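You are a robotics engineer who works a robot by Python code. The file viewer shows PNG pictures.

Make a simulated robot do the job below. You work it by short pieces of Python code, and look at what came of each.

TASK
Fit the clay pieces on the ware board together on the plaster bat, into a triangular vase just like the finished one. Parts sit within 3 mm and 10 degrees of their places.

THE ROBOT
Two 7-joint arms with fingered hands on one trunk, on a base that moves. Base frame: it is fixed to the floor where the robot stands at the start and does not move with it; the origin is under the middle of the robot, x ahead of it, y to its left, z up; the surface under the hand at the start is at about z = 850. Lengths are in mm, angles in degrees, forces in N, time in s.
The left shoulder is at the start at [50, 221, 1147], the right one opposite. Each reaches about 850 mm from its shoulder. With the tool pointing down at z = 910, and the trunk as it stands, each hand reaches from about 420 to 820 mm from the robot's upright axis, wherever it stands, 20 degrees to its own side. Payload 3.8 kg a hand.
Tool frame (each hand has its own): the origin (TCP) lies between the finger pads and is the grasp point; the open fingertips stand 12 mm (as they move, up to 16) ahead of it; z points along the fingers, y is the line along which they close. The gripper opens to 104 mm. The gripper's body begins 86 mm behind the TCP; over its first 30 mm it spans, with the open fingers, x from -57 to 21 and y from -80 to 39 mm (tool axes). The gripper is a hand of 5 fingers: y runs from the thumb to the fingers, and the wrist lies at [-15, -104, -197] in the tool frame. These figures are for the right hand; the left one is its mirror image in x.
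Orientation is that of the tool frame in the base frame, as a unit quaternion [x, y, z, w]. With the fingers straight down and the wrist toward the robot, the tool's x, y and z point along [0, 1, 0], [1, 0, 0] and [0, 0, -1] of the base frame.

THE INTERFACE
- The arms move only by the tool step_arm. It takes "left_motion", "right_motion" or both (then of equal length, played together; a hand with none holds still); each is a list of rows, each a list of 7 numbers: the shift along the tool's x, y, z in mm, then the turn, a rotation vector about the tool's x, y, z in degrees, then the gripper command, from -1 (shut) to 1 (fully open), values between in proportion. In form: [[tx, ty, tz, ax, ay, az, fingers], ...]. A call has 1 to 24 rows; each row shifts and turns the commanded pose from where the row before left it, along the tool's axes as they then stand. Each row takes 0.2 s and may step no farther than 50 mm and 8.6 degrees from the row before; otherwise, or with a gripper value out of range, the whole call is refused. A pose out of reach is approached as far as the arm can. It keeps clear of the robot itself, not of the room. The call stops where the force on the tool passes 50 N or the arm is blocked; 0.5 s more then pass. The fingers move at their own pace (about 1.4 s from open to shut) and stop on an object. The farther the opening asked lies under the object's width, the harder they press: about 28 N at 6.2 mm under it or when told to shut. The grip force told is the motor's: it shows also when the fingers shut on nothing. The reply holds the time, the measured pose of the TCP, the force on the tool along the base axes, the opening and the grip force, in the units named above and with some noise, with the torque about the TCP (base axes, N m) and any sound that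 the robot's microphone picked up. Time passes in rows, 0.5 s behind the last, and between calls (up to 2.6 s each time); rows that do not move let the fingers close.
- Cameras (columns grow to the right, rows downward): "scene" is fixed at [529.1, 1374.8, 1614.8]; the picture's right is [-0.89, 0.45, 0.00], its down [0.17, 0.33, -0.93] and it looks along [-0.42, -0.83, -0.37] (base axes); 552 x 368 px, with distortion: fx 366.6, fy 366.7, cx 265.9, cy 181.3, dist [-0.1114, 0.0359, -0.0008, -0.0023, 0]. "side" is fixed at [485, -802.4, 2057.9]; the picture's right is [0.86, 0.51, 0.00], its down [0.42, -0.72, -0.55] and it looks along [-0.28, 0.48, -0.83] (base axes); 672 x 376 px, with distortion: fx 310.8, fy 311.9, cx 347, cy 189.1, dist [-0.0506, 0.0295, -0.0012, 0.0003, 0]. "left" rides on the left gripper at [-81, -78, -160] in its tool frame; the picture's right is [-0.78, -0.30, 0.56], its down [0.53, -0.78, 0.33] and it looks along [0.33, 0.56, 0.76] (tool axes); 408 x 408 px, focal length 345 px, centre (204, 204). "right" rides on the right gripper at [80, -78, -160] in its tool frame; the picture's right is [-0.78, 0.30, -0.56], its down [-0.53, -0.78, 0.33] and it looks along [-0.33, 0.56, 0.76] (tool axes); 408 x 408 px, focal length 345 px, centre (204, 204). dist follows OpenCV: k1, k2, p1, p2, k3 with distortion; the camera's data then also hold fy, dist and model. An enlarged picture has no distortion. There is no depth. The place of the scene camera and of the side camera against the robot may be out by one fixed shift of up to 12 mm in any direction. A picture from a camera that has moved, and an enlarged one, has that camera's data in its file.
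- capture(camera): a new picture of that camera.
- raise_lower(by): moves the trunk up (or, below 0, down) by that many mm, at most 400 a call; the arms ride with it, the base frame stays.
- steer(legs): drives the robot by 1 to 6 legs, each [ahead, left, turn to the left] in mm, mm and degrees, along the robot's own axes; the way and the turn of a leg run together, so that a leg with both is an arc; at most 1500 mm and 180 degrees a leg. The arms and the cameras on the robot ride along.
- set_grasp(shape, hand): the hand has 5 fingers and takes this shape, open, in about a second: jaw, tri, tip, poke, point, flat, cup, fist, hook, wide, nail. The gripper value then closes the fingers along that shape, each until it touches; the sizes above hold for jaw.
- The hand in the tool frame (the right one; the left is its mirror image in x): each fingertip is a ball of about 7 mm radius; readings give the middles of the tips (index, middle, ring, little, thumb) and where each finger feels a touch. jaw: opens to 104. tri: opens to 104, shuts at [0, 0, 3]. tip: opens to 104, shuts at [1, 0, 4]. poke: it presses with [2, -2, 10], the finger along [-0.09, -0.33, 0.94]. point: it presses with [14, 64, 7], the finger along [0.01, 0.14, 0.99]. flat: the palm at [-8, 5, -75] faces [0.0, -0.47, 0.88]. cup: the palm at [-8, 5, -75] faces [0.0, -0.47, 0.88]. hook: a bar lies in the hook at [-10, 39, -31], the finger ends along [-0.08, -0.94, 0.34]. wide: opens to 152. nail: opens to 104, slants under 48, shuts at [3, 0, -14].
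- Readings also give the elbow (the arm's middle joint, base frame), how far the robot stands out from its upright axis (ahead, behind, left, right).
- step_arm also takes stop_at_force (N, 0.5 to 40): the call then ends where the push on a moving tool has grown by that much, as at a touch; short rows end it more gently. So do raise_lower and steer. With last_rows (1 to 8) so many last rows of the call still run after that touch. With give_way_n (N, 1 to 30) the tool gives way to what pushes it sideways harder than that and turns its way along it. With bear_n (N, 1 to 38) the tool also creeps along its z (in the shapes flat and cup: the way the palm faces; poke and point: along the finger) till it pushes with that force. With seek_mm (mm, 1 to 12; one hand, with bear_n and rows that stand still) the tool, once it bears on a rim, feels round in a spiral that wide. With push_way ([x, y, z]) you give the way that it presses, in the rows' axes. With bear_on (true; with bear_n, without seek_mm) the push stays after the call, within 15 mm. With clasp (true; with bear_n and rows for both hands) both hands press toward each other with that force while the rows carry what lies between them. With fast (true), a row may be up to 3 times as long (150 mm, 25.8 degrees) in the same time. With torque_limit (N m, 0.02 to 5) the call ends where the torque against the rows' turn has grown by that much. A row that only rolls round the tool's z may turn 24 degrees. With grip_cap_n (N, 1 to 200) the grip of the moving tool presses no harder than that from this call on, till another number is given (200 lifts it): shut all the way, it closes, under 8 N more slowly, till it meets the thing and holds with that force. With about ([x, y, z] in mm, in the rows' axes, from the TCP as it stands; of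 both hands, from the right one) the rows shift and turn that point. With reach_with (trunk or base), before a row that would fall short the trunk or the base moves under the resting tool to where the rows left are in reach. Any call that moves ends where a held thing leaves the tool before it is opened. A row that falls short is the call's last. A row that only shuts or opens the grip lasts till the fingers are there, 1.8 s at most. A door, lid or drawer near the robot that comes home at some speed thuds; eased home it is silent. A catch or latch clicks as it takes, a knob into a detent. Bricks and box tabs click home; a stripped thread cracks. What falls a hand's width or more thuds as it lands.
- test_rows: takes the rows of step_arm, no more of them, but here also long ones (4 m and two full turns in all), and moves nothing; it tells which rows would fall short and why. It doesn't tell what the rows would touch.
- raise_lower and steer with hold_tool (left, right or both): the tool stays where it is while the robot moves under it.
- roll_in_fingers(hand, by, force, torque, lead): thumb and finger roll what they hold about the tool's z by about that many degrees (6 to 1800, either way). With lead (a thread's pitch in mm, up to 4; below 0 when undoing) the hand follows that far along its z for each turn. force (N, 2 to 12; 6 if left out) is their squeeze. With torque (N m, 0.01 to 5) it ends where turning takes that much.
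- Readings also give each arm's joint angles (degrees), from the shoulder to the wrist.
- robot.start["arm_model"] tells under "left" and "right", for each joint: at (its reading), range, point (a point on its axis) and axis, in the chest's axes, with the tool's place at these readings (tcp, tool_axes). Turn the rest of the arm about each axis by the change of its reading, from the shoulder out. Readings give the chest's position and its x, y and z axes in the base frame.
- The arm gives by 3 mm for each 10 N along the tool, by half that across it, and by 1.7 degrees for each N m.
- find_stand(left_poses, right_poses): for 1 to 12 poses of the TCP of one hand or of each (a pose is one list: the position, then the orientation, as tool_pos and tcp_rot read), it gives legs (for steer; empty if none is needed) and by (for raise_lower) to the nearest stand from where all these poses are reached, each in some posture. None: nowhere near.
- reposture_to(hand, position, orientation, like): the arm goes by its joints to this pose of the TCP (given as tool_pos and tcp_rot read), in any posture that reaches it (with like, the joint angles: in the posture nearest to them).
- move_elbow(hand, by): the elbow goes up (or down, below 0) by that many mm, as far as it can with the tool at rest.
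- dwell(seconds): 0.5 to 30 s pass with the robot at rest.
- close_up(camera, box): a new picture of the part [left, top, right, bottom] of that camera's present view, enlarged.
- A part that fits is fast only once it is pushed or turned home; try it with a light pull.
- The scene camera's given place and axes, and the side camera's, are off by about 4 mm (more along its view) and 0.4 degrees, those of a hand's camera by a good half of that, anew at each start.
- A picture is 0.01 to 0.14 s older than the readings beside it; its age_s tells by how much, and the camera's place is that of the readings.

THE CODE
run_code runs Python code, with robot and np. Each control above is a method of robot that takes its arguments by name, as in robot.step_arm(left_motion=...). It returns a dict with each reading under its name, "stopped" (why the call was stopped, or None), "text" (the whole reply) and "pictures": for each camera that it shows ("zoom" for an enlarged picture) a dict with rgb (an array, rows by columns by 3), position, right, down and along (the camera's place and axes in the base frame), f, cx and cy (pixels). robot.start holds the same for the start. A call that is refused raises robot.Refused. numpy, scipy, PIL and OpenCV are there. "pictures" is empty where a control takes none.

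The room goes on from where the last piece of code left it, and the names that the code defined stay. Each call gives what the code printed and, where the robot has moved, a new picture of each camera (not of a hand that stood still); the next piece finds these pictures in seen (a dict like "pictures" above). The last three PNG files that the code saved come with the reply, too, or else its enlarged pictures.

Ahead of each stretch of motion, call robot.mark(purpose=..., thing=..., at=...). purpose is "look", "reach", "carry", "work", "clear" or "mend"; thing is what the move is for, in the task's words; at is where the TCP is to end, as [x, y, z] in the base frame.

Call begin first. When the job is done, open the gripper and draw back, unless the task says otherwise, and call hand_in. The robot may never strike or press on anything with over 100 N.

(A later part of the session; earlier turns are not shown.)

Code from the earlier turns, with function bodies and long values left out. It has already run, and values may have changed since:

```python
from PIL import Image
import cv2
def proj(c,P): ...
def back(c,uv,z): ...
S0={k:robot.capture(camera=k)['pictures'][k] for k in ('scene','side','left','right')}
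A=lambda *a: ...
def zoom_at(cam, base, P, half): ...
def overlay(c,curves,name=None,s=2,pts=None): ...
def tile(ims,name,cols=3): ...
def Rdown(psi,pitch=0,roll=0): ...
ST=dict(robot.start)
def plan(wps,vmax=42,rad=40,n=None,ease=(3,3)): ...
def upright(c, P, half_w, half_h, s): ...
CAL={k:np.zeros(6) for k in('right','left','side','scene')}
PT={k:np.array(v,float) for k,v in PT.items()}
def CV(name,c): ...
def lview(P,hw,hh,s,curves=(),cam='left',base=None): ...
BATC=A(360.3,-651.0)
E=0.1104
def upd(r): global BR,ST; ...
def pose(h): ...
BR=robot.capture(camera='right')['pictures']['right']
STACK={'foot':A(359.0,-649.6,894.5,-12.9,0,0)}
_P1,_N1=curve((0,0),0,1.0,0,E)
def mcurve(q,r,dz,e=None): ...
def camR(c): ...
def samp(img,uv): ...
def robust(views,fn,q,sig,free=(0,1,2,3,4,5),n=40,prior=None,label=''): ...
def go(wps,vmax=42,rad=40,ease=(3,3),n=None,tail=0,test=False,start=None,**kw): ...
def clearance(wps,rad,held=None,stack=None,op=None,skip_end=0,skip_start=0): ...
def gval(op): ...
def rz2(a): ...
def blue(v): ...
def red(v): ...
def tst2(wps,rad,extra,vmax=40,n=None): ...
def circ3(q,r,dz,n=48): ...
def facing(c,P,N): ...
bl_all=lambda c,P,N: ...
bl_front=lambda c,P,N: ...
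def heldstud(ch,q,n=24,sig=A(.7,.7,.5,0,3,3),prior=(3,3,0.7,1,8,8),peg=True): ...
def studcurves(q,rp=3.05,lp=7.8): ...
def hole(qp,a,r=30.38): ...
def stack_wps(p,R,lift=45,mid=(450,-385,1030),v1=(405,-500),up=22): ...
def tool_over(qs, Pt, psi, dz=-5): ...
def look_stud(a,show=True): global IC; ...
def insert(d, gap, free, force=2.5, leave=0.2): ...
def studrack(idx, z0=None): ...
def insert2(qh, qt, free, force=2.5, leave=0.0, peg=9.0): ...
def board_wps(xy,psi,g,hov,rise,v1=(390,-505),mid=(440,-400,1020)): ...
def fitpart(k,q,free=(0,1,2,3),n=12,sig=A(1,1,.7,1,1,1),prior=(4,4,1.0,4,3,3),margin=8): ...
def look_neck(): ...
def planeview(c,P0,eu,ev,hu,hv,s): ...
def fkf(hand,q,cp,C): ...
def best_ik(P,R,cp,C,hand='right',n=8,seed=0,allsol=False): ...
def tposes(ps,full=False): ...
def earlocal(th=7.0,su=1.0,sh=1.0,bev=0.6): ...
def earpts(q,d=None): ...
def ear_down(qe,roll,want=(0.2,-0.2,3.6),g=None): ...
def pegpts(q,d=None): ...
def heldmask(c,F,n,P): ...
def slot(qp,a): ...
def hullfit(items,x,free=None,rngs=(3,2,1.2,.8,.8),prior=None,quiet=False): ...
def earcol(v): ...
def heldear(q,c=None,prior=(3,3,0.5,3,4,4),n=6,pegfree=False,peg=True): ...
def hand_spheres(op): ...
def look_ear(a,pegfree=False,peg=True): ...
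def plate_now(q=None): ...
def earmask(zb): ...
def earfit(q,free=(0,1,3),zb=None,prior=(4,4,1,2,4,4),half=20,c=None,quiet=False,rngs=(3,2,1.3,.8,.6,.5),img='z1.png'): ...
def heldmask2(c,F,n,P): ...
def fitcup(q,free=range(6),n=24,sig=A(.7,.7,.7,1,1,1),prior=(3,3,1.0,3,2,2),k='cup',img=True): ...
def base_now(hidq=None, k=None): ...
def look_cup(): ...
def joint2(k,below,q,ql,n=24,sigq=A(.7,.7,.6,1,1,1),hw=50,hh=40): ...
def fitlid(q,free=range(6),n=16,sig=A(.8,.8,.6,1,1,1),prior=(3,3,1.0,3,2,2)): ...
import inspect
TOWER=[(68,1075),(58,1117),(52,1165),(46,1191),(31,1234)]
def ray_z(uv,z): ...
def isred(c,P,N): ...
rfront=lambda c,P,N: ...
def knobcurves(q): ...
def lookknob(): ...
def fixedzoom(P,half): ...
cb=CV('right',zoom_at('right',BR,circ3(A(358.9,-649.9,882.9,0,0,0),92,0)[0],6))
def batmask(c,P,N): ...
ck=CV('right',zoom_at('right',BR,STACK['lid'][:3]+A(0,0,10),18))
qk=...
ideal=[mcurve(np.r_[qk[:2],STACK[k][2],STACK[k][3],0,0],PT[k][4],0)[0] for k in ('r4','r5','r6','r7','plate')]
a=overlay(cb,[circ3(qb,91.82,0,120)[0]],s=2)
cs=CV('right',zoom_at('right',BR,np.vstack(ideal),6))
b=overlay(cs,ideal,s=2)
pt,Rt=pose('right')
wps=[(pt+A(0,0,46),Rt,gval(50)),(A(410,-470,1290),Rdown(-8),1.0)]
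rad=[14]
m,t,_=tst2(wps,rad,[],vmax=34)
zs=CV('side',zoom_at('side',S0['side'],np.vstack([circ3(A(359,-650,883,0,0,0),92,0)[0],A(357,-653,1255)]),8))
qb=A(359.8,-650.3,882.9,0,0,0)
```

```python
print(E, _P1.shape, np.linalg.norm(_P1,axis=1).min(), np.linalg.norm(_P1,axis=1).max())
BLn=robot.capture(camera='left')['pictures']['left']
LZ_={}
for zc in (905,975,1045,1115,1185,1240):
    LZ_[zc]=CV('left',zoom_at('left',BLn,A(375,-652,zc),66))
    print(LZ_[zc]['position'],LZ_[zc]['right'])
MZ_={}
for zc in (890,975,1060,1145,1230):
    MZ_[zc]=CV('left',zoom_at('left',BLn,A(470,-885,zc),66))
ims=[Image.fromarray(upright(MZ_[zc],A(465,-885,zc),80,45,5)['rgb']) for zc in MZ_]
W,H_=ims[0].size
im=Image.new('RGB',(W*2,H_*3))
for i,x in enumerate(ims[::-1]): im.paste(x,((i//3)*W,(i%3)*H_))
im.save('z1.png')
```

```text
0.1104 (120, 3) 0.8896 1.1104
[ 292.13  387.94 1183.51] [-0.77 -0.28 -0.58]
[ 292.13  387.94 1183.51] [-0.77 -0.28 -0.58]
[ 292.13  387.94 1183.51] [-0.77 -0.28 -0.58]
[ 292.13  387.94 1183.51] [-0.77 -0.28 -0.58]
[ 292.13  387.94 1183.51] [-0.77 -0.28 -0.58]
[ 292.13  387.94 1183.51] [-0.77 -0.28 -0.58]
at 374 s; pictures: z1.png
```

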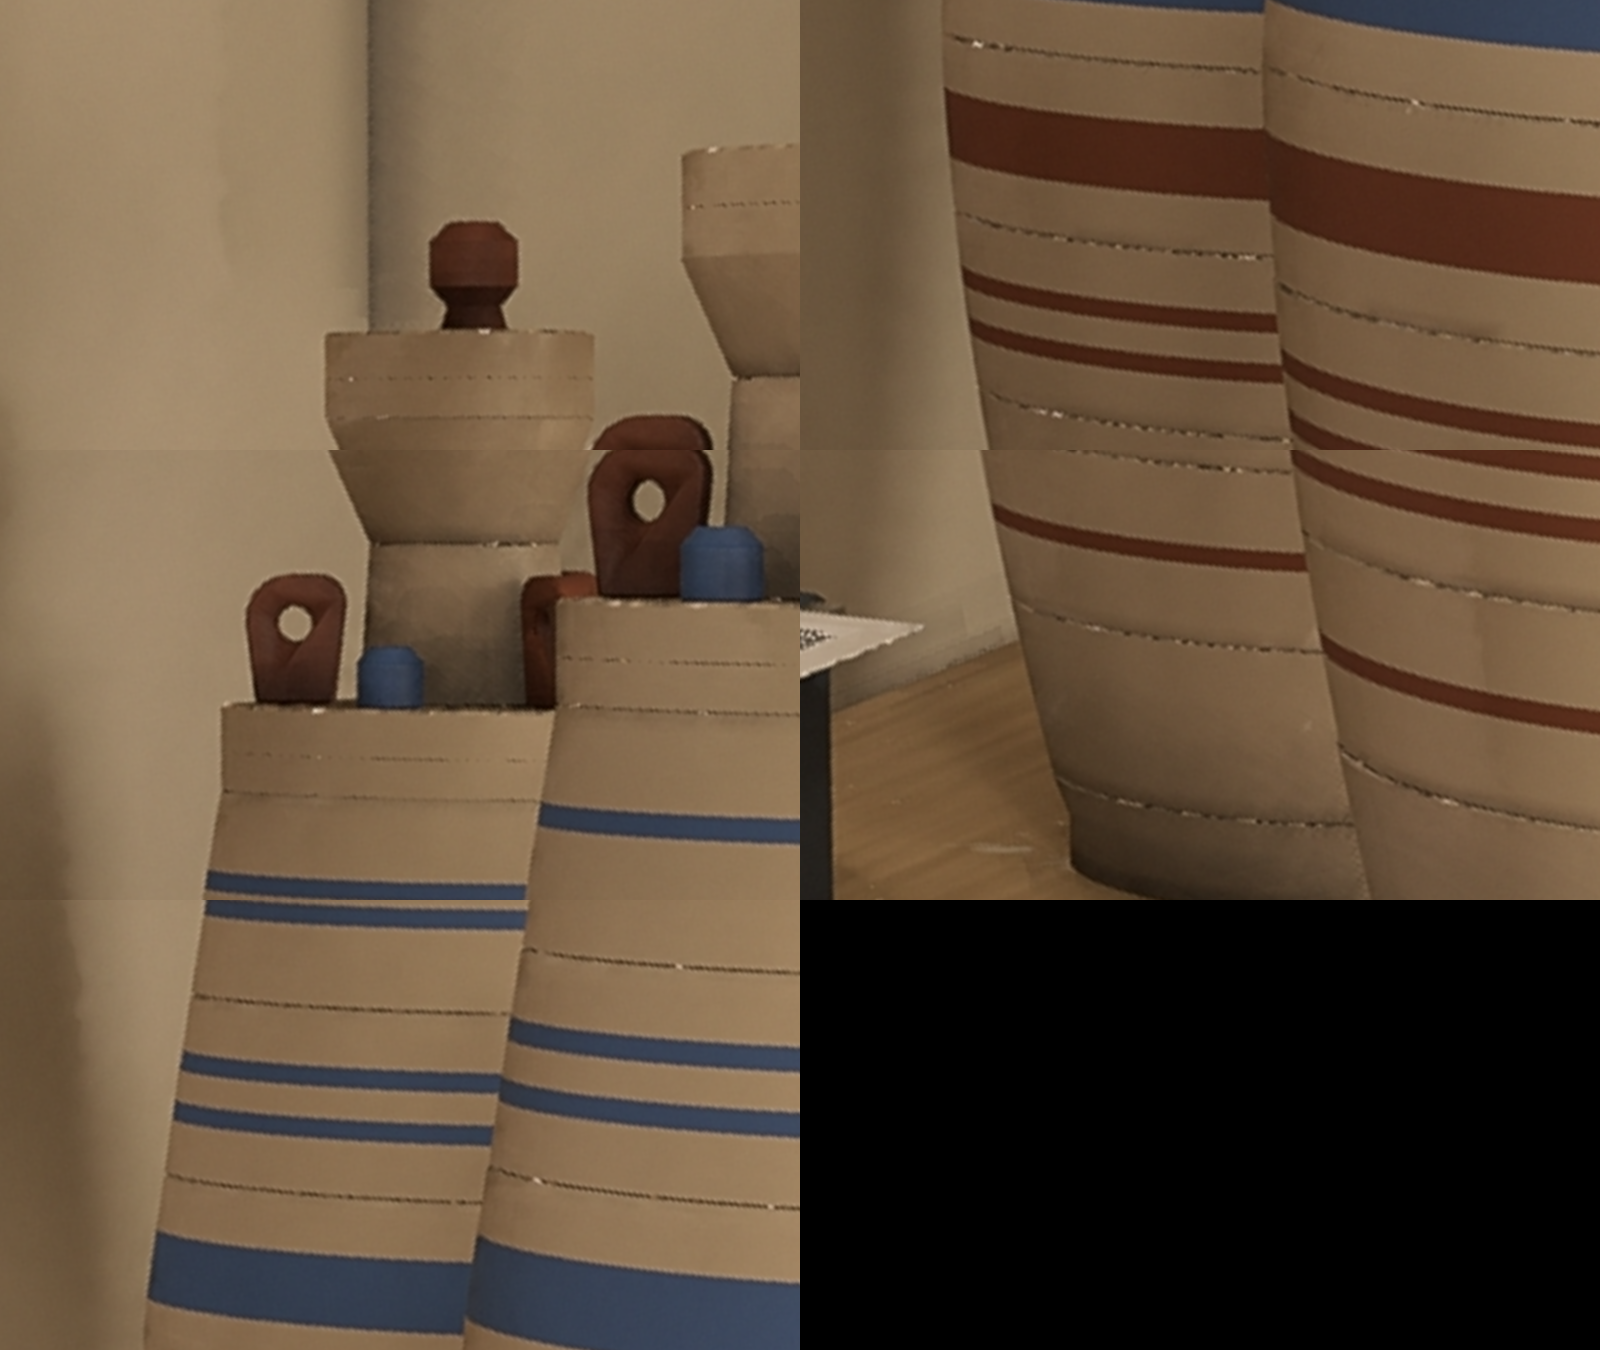

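```python
from scipy.ndimage import gaussian_filter, gaussian_filter1d
def rectify(zooms,axis,u0,u1,z0,z1,s=8):
    c0=list(zooms.values())[0]; a=A(*(np.array(axis)-c0['position'][:2]),0); a/=np.linalg.norm(a); r=np.cross(a,[0,0,1.])
    U,Zz=np.meshgrid(np.arange(u0,u1,1/s),np.arange(z1,z0,-1/s)); P=A(*axis,0)+U[...,None]*r+Zz[...,None]*A(0,0,1)
    acc=np.zeros(U.shape+(3,)); ww=np.zeros(U.shape)
    for c in zooms.values():
        uv=proj(c,P); H,W=c['rgb'].shape[:2]; w=np.clip(np.minimum(np.minimum(uv[...,0],W-uv[...,0]),np.minimum(uv[...,1],H-uv[...,1]))-3,0,60)
        uv=(uv-0.5).astype(np.float32); acc+=w[...,None]*cv2.remap(c['rgb'].astype(np.float32),uv[...,0],uv[...,1],cv2.INTER_CUBIC); ww+=w
    return acc/np.maximum(ww,1e-6)[...,None],U[0],Zz[:,0],r
# more enlargements, for less grain
for i,zc in enumerate((890,930,950,1000,1020,1070,1090,1140,1160,1210)):
    LZ_[('b',zc)]=CV('left',zoom_at('left',BLn,A(358+(i%3-1)*14,-652,zc),66))
for i,zc in enumerate((870,930,1015,1100,1190)):
    MZ_[('b',zc)]=CV('left',zoom_at('left',BLn,A(485,-885,zc),66))
IO,UO,ZO,rO=rectify(LZ_,(358,-652),-75,70,870,1262)
IM,UM,ZM_,rM=rectify(MZ_,(455,-885),-80,60,845,1250)
print(rO,rM)
a=Image.fromarray(IO.clip(0,255).astype('uint8')); b=Image.fromarray(IM.clip(0,255).astype('uint8'))
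im=Image.new('RGB',(a.width+b.width,max(a.height,b.height))); im.paste(b,(0,0)); im.paste(a,(b.width,0)); im.resize((im.width//2,im.height//2),Image.LANCZOS).save('z1.png')
```

```text
[-1.   -0.06  0.  ] [-0.99 -0.13  0.  ]
at 374 s; pictures: z1.png
```

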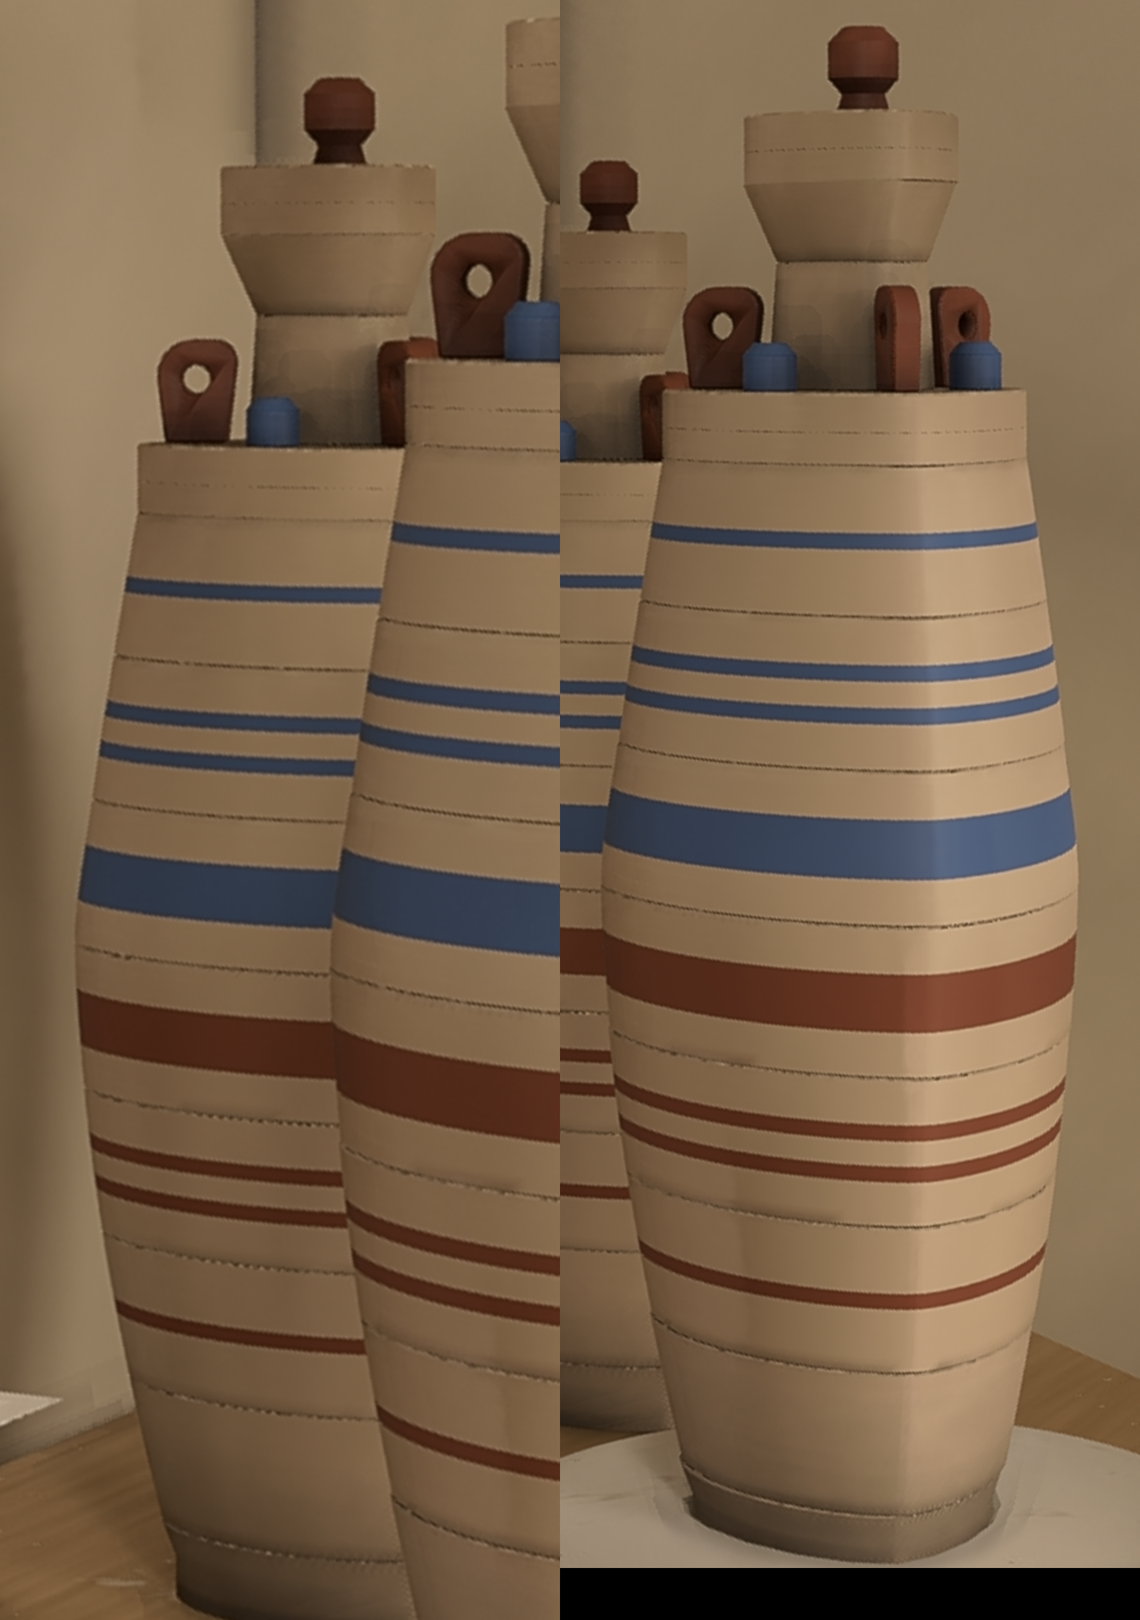

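```python
def track(I,U,Zs,pts,half=2.5,s=8):
    pts=np.array(pts,float); o=np.argsort(pts[:,0]); u0=np.interp(Zs,pts[o,0],pts[o,1]); d=np.arange(-half,half+1e-6,1/s/2)
    X=((u0[:,None]+d)-U[0])*s; Y=np.repeat(np.arange(len(Zs))[:,None],len(d),1)
    L=np.log(I.clip(5,None)); S=cv2.remap(L.astype(np.float32),X.astype(np.float32),Y.astype(np.float32),cv2.INTER_LINEAR)
    G=gaussian_filter(S,(5,4,0),order=(0,1,0)); G=np.sqrt((G**2).sum(2)+9*((G[...,0]-G[...,1])**2+(G[...,1]-G[...,2])**2)); G/=G.max(1,keepdims=True)+1e-9
    n,m=G.shape; C=G[0].copy(); Bk=np.zeros((n,m),int); pen=0.6*np.abs(np.arange(m)[:,None]-np.arange(m)[None])**1.5
    for i in range(1,n): T=C[None]-pen; Bk[i]=T.argmax(1); C=T.max(1)+G[i]
    j=C.argmax(); out=np.zeros(n)
    for i in range(n-1,-1,-1): out[i]=d[j]; j=Bk[i,j]
    return u0+out
def po(x,y): return (1262-y/4,(x-560)/4-75)
def pm(x,y): return (1250-y/4,x/4-80)
Lo=[po(*p) for p in [(745,120),(744,183),(776,262),(775,285),(663,395),(662,460),(640,600),(617,745),(603,850),(602,900),(612,1035),(628,1175),(651,1315),(680,1455),(692,1500)]]
Ro=[po(*p) for p in [(958,120),(958,183),(927,262),(928,285),(1026,395),(1027,460),(1046,600),(1067,745),(1077,850),(1078,900),(1071,1035),(1055,1175),(1034,1315),(1007,1455),(995,1500)]]
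Lm=[pm(*p) for p in [(221,170),(221,232),(257,315),(256,338),(139,447),(138,512),(115,655),(93,800),(78,900),(77,950),(87,1095),(105,1237),(133,1382),(167,1527),(177,1560),(177,1595)]]
Rm=[pm(*p) for p in [(436,170),(435,230),(407,313),(408,335)]]
xl,xr=track(IO,UO,ZO,Lo),track(IO,UO,ZO,Ro); ml,mr=track(IM,UM,ZM_,Lm),track(IM,UM,ZM_,Rm)
def draw(I,U,cs):
    a=I.clip(0,255).astype('uint8').copy()
    for c in cs:
        for i in range(0,len(c),12): j=int(round((c[i]-U[0])*8)); a[i:i+3,max(j-1,0):j+2]=(0,255,0)
    return Image.fromarray(a)
a=draw(IO,UO,[xl,xr]); b=draw(IM,UM,[ml,mr])
im=Image.new('RGB',(a.width+b.width,max(a.height,b.height))); im.paste(b,(0,0)); im.paste(a,(b.width,0)); im.resize((im.width//2,im.height//2),Image.LANCZOS).save('z1.png')
def supp(phi,r): 
    P=mcurve(A(0,0,0,phi,0,0),1,0)[0]@r; return P.min(),P.max()
mids={'foot':(884,892),'r1':(900,926),'r2':(935,962),'r3':(970,998),'r4':(1006,1033),'r5':(1042,1069),'r6':(1078,1105),'r7':(1113,1142),'plate':(1150,1162),'neck':(1191.5,1194),'cup':(1200,1212),'lid':(1219,1230)}
for k,(z0,z1) in mids.items():
    m=(ZO>z0)&(ZO<z1); lo,hi=supp(STACK[k][3],rO); rr=(xr-xl)[m]/(hi-lo); cc=xl[m]-lo*rr
    print(k,'r',rr.mean().round(2),'axis u',np.median(cc).round(2),'sd',cc.std().round(2),'support',round(lo,3),round(hi,3))
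```

```text
foot r 37.82 axis u -1.46 sd 0.02 support -1.073 0.927
r1 r 43.87 axis u -0.78 sd 0.03 support -1.076 0.924
r2 r 50.4 axis u -0.64 sd 0.03 support -1.075 0.925
r3 r 55.44 axis u -0.66 sd 0.06 support -1.079 0.921
r4 r 58.66 axis u -0.59 sd 0.1 support -1.077 0.922
r5 r 58.51 axis u -0.47 sd 0.05 support -1.079 0.921
r6 r 53.79 axis u 0.02 sd 0.02 support -1.083 0.917
r7 r 48.57 axis u 0.08 sd 0.02 support -1.084 0.916
plate r 45.57 axis u -0.23 sd 0.02 support -1.082 0.918
neck r 19.01 axis u -0.45 sd 0.0 support -1.086 0.913
cup r 22.62 axis u -0.27 sd 0.02 support -1.09 0.91
lid r 26.78 axis u 0.29 sd 0.01 support -1.093 0.906
at 374 s; pictures: z1.png
```

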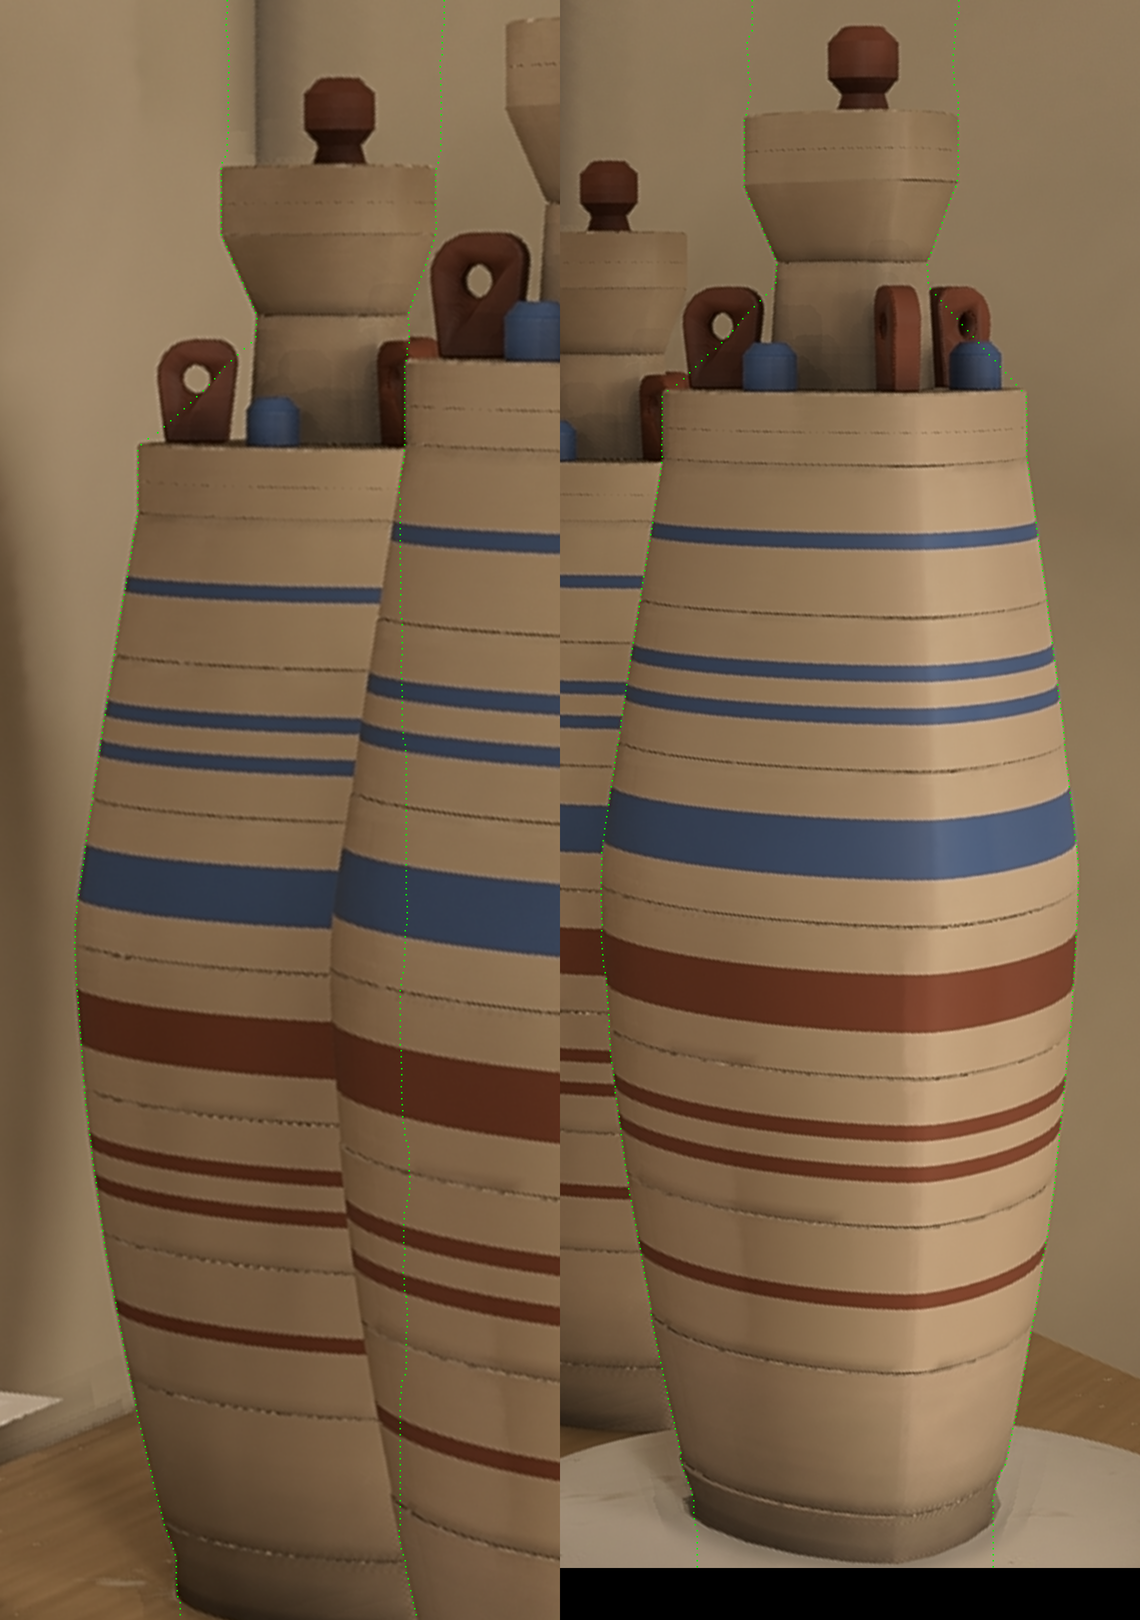

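```python
rz=np.zeros_like(ZO); 
for k,(z0,z1) in mids.items():
    lo,hi=supp(STACK[k][3],rO); m=(ZO>z0-8)&(ZO<z1+8); rz[m]=(xr-xl)[m]/(hi-lo)
use=np.zeros(len(ZO),bool)
for k,(z0,z1) in mids.items(): use|=(ZO>z0)&(ZO<z1)
def knobmid(I,U,Zs,z0,z1,u0):
    m=(Zs>z0)&(Zs<z1); p=red(I[m].mean(0)); w=(np.abs(U-u0)<13); p=p[w]; u=U[w]; t=(np.percentile(p,10)+np.percentile(p,70))/2; k=np.where(p>t)[0]; return (u[k[0]]+u[k[-1]])/2,u[k[-1]]-u[k[0]]
ko=knobmid(IO,UO,ZO,1244,1250,0.8); km=knobmid(IM,UM,ZM_,1219,1225,5); print(ko,km)
best=None
for dz in np.arange(-28,-20,0.25):
  for sc in np.arange(0.98,1.02,0.002):
    zm=(ZO[use]-1060)*sc+1060+dz; y=np.interp(zm,ZM_[::-1],ml[::-1]); Am=np.c_[np.ones(use.sum()),(ZO[use]-1060)/350,rz[use]]
    x,*_=np.linalg.lstsq(Am,y,rcond=None); e=(Am@x-y).std()
    if best is None or e<best[0]: best=(e,dz,sc,x)
print(best, 'model axis at knob height',best[3][0]+best[3][1]*(1247-1060)/350,'seen',km[0])
# wall corner as a plumb line
for zc in (1250,1400,1550,1700):
    pass
cw=CV('left',BLn); Image.fromarray(BLn['rgb']).resize((1020,1020),Image.LANCZOS).save('z1.png')
```

```text
(np.float64(0.75), np.float64(17.25)) (np.float64(4.875), np.float64(17.25))
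(np.float64(0.08375512884481272), np.float64(-26.25), np.float64(1.008), array([ 5.72, -0.9 , -1.12])) model axis at knob height 5.241882646148667 seen 4.875
at 374 s; pictures: z1.png
```

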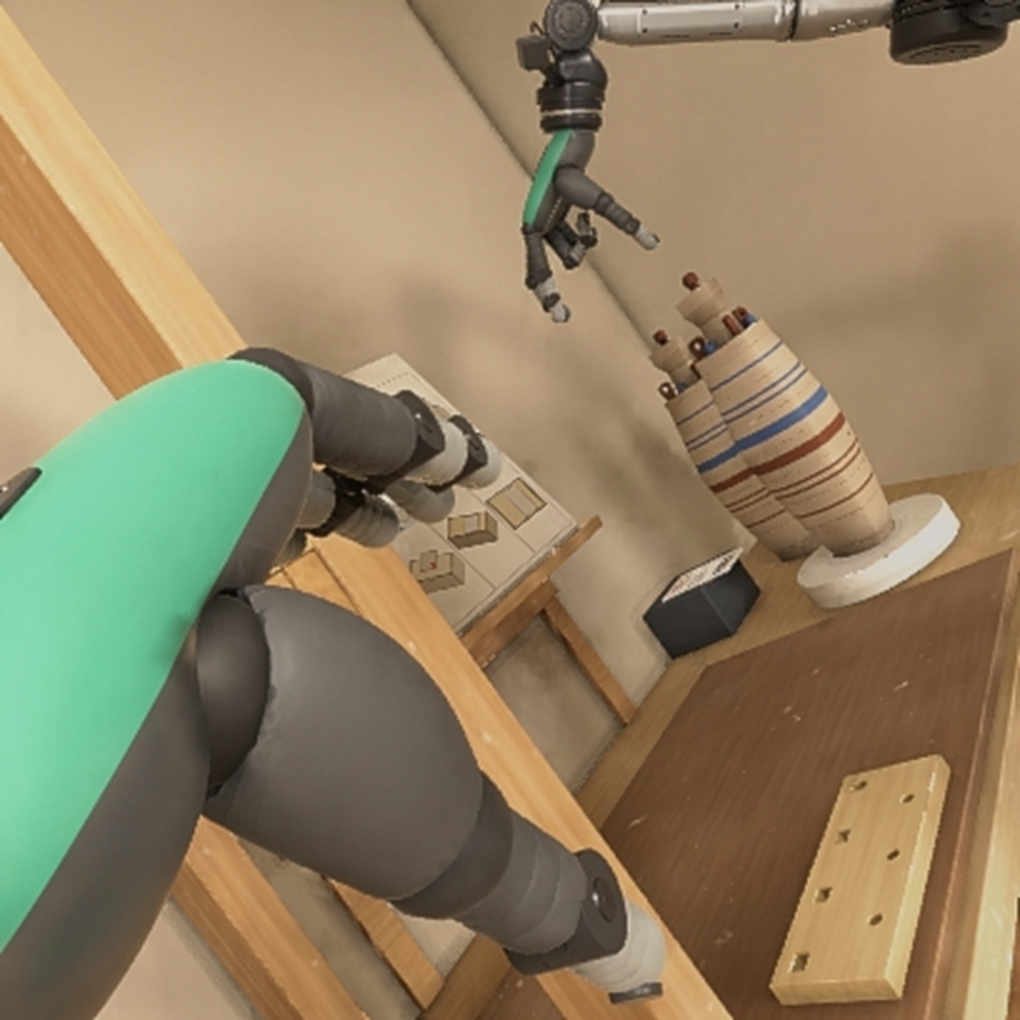

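```python
SB=robot.capture(camera='side')['pictures']['side']
def avgzoom(cam,box,n=6):
    zz=[robot.close_up(camera=cam,box=box)['pictures']['zoom'] for i in range(n)]; z=dict(zz[0]); z['rgb']=np.mean([a['rgb'] for a in zz],0).round().astype('uint8'); return CV(cam,z)
s1=avgzoom('side',[280,286,392,349]); s2=avgzoom('side',[280,300,392,363])
print(s1['f'],s1['position'])
Image.fromarray(s1['rgb']).crop((150,0,520,378)).resize((1480,1512),Image.LANCZOS).save('z1.png')
def axis_u(k):
    z0,z1=mids[k]; m=(ZO>z0)&(ZO<z1); lo,hi=supp(STACK[k][3],rO); rr=(xr-xl)[m]/(hi-lo); return np.median(xl[m]-lo*rr)+0.9*((z0+z1)/2-888)/350
print({k:round(axis_u(k)-axis_u('foot'),2) for k in mids})
```

```text
1812.4 [ 483.58 -795.34 2054.28]
{'foot': np.float64(0.0), 'r1': np.float64(0.75), 'r2': np.float64(0.98), 'r3': np.float64(1.05), 'r4': np.float64(1.21), 'r5': np.float64(1.42), 'r6': np.float64(2.01), 'r7': np.float64(2.16), 'plate': np.float64(1.92), 'neck': np.float64(1.8), 'cup': np.float64(2.01), 'lid': np.float64(2.62)}
at 374 s; pictures: z1.png
```

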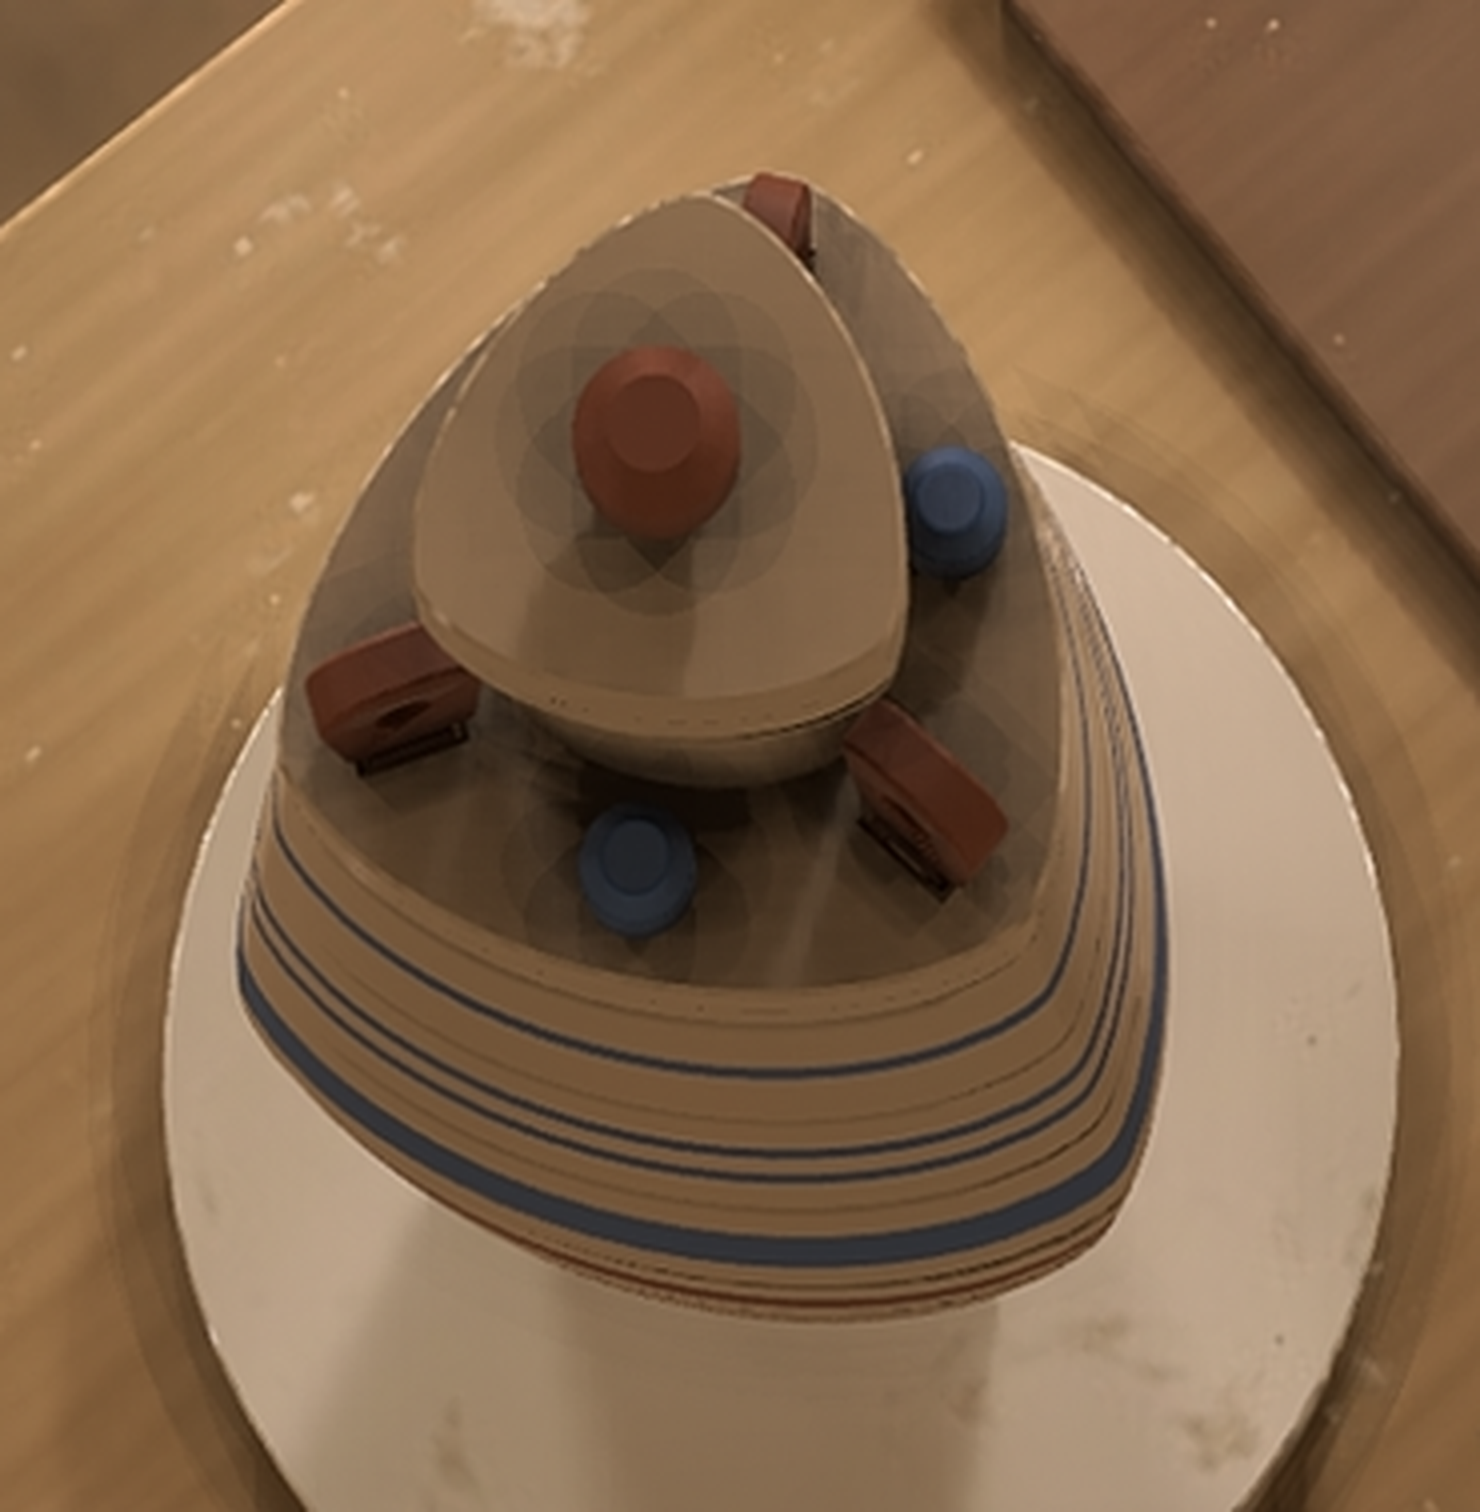

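```python
# band heights from the front of the vase (left camera), via the rectified picture
col=IO[:,np.abs(UO-0)<2].mean(1); sig=np.maximum(blue(col)+0.12,0)*3+np.maximum(red(col)-0.16,0)*6
k=sig>0.45; ed=np.where(np.diff(k.astype(int)))[0]; cl=list(LZ_.values())[0]; dcam=np.linalg.norm(cl['position'][:2]-A(358,-652))
rof=lambda z: np.interp(z,ZO[::-1],gaussian_filter1d(rz,8)[::-1])
P1=mcurve(A(0,0,0,-11,0,0),1,0)[0]; fr=P1[(P1[:,1]>0)]; j=np.argmin(np.abs(fr@rO)); fd=np.linalg.norm(fr[j])
BAND=[]
for i in ed:
    z=ZO[i]
    if z>1140 or z<930: continue
    zt=z
    for _ in range(3): zt=cl['position'][2]+(z-cl['position'][2])*(dcam-fd*rof(zt))/dcam
    BAND.append((zt,rof(zt+0.0)))
print(np.array(BAND).round(2))
def ringof(z): return 'r%d'%(int((z-895)//35.9)+1)
res={}
for k in ('r4','r5','r6','r7'):
    B_=[b for b in BAND if ringof(b[0])==k]
    fn=lambda q:[mcurve(np.r_[q[:2],z,q[3],0,0],r+q[2],0) for z,r in B_]
    vis=lambda c,P,N: facing(c,P,N)>(0.06 if k!='r4' else 0.13)
    res[k]=robust([(s1,[(i,0,vis) for i in range(len(B_))],0.15)],fn,A(357.5,-652,0,STACK[k][3]),A(1,1,.1,.7),free=range(4),n=20,prior=(4,4,0.15,2),label=k); res[k+'c']=[c[0] for c in fn(res[k])]
qp=robust([(s1,[(0,0,lambda c,P,N:facing(c,P,N)<0.02)],0.15)],lambda q:[mcurve(q,45.5,-0.3)],A(357.5,-652,1164.7,-10.4,0,0),A(1,1,0,1,0,0),free=(0,1,3),n=20,prior=(4,4,1,3,1,1),label='plate')
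qlid=robust([(s1,[(0,0,lambda c,P,N:facing(c,P,N)<0.0),(1,0,lambda c,P,N:facing(c,P,N)>0.05)],0.15)],lambda q:[mcurve(q,26.8,-0.3),mcurve(q,26.8,-17.3)],A(357,-653,1233.3,-7,0,0),A(1,1,0,1,0,0),free=(0,1,3),n=20,prior=(4,4,1,3,1,1),label='lid')
qk=robust([(s1,[(0,0,None),(1,0,lambda c,P,N:facing(c,P,N)<0),(2,0,lambda c,P,N:facing(c,P,N)>0)],0.15)],knobcurves,A(356,-653,1233.3,0,0,0),A(1,1,0,0,0,0),free=(0,1),n=12,prior=(4,4,1,3,1,1),label='knob')
def bm(c,P,N):
    v=samp(c['rgb'],proj(c,P-3*N)); return (v[:,2]>105)&(facing(c,P,N)<0.05)
qb=robust([(s2,[(0,0,bm),(1,0,lambda c,P,N:facing(c,P,N)>0.1)],0.25)],lambda q:[circ3(np.r_[q[:3],0,0,0],q[3],0,160),circ3(np.r_[q[:3],0,0,0],q[3],-0.0,160)],A(359.5,-650.3,882.9,91.82),A(1,1,0,.2),free=(0,1,3),n=12,prior=(6,6,1,.5),label='bat')
o=overlay(s1,sum([res[k+'c'] for k in ('r4','r5','r6','r7')],[])+[mcurve(qp,45.5,-0.3)[0],mcurve(qlid,26.8,-0.3)[0],knobcurves(qk)[1][0],circ3(np.r_[qb[:3],0,0,0],qb[3],0,160)[0]],s=4); o.crop((600,0,2080,1512)).save('z1.png')
for k,v in [(k,res[k]) for k in ('r4','r5','r6','r7')]+[('plate',qp),('lid',qlid),('knob',qk)]: print(k,(v[:2]-qb[:2]).round(2),round(v[3],1))
```

```text
[[1131.11   48.01]
 [1127.93   48.5 ]
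 [1100.08   52.58]
 [1096.92   53.04]
 [1090.14   53.98]
 [1086.87   54.41]
 [1064.19   57.47]
 [1050.99   59.19]
 [1028.07   59.33]
 [1014.94   58.26]
 [ 992.18   56.36]
 [ 988.93   56.09]
 [ 982.13   55.2 ]
 [ 978.86   54.82]
 [ 951.05   50.8 ]
 [ 947.82   50.19]]
r4 [ 357.65 -651.58   -0.    -11.55] +- [2.37 1.69 0.15 1.94] score 4 [(4, 4), (0, 0)] found 30 x
r5 [ 357.56 -651.24    0.02  -10.29] +- [0.26 0.13 0.14 0.37] score 68 [(36, 36), (36, 36)] found 27 x
r6 [ 357.18 -651.29    0.    -10.23] +- [0.19 0.11 0.14 0.27] score 119 [(38, 38), (38, 38), (38, 38), (38, 38)] found 29 x
r7 [ 357.14 -651.41    0.    -10.14] +- [0.22 0.13 0.14 0.37] score 65 [(38, 38), (38, 38)] found 30 x
plate [ 357.13 -651.8  1164.7   -11.51    0.      0.  ] +- [0.08 0.09 0.36] score 45 [(68, 56)] found 30 x
lid [ 356.28 -651.64 1233.3    -5.9     0.      0.  ] +- [0.07 0.06 0.45] score 63 [(71, 49), (43, 29)] found 29 x
knob [ 355.52 -652.18 1233.3     0.      0.      0.  ] +- [0.06 0.05] score 80 [(42, 42), (24, 23), (24, 21)] found 16 x
bat [ 359.08 -650.02  882.9    91.96] +- [0.12 0.12 0.07] score 77 [(86, 86), (0, 0)] found 18 x
r4 [-1.43 -1.56] -11.6
r5 [-1.52 -1.22] -10.3
r6 [-1.9  -1.28] -10.2
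r7 [-1.94 -1.39] -10.1
plate [-1.95 -1.78] -11.5
lid [-2.8  -1.63] -5.9
knob [-3.56 -2.16] 0.0
at 374 s; pictures: z1.png
```

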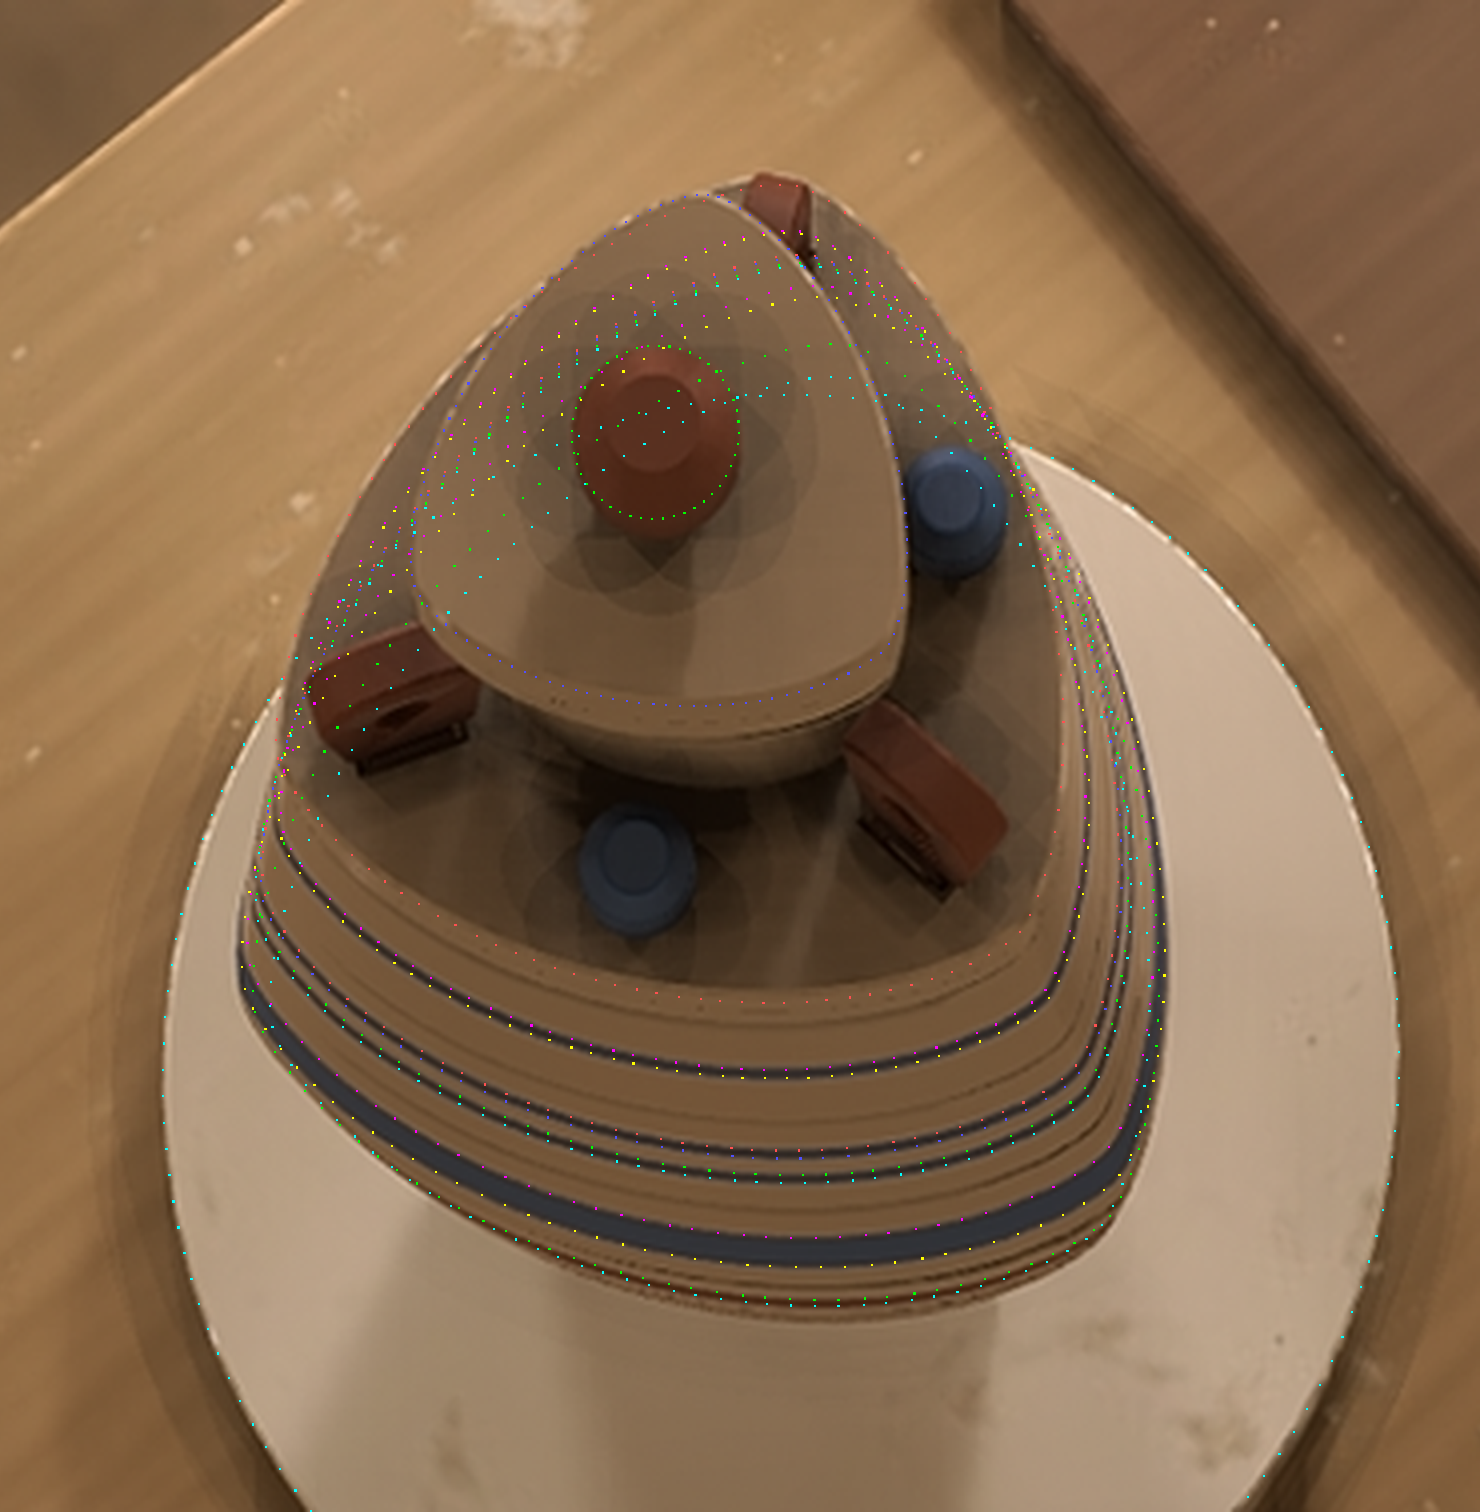

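```python
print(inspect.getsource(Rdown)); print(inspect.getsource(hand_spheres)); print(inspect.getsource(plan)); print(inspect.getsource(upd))
sc=CV('side',SB)
print('wall foot',[back(sc,A(*p),0).round() for p in [(200,270),(235,325),(262,368)]])
print('table',[back(sc,A(*p),850).round() for p in [(285,311),(277,372),(335,273)]])
print({k:v['range'] for k,v in enumerate(robot.start['arm_model']['right']['joints'])} if 'joints' in robot.start['arm_model']['right'] else robot.start['arm_model']['right'].keys())
print(Rdown(38,20,0))
```

```text
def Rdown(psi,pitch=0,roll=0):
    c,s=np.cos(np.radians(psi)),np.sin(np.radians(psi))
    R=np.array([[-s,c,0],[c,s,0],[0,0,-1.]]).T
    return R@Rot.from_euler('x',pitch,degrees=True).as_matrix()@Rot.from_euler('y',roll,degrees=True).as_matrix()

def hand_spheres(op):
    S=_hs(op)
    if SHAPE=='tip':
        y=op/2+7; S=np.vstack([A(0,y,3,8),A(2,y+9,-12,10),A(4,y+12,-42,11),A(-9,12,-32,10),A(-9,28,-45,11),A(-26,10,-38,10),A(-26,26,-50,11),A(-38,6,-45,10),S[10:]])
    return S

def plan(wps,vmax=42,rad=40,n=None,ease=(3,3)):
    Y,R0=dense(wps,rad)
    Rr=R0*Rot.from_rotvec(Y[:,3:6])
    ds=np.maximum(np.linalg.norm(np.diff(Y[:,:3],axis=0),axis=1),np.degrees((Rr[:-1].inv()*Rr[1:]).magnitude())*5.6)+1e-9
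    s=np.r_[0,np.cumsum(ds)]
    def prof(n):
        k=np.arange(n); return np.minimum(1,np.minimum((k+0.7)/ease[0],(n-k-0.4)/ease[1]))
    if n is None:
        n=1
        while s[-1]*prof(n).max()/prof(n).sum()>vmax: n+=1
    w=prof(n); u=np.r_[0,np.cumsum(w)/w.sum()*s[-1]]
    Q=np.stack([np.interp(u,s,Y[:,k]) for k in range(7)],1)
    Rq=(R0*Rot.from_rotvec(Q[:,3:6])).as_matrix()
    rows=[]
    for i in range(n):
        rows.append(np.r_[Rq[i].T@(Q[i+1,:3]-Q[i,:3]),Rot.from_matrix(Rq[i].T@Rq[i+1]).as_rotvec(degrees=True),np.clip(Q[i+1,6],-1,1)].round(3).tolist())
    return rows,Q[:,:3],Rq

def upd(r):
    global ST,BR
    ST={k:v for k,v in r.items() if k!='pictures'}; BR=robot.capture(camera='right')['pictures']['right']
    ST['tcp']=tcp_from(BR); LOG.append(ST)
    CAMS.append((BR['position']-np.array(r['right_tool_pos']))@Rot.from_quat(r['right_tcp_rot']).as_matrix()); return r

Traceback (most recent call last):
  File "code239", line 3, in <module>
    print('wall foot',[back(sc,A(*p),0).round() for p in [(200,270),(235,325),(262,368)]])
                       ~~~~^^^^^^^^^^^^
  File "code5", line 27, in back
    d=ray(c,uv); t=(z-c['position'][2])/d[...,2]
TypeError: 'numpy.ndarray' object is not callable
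at 374 s; pictures: none, as the robot has not moved
```

```python
def ray(c,uv):
    uv=np.asarray(uv,float); K=np.array([[c['f'],0,c['cx']],[0,c.get('fy',c['f']),c['cy']],[0,0,1.]])
    D_=np.array(c['dist'],float) if c.get('dist') is not None else np.zeros(5)
    xy=cv2.undistortPoints(uv.reshape(-1,1,2),K,D_).reshape(uv.shape); d=np.concatenate([xy,np.ones(xy.shape[:-1]+(1,))],-1)@camR(c)
    return d/np.linalg.norm(d,axis=-1,keepdims=True)
print('wall foot',[back(sc,A(*p),0).round() for p in [(200,270),(235,325),(262,368)]])
print('table',[back(sc,A(*p),850).round() for p in [(285,311),(277,372),(335,273)]])
am=robot.start['arm_model']['right']; print(am.keys() if hasattr(am,'keys') else am)
try: print([j['range'] for j in am['joints']])
except Exception as e: print(e)
print(Rdown(38,20,0)); print(ST['right_fingertips'],ST['right_elbow'])
a=lview(pose('right')[0]+A(0,0,50),110,90,5,base=BLn); a.save('z1.png')
```

```text
wall foot [array([-739., -706.,    0.]), array([-295., -848.,    0.]), array([  -2., -945.,    0.])]
table [array([ 154., -692.,  850.]), array([ 250., -866.,  850.]), array([ 237., -473.,  850.])]
dict_keys(['at', 'range', 'point', 'axis', 'slides', 'tcp', 'tool_axes'])
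'joints'
[[-0.62  0.74 -0.27]
 [ 0.79  0.58 -0.21]
 [ 0.   -0.34 -0.94]]
[[8.2, 57.1, 3.4], [-9.0, 57.9, 4.2], [-24.5, -7.3, -54.7], [-35.0, -8.4, -61.5], [0.1, -57.6, 1.8]] [38.4, -514.0, 1299.4]
at 374 s; pictures: z1.png
```

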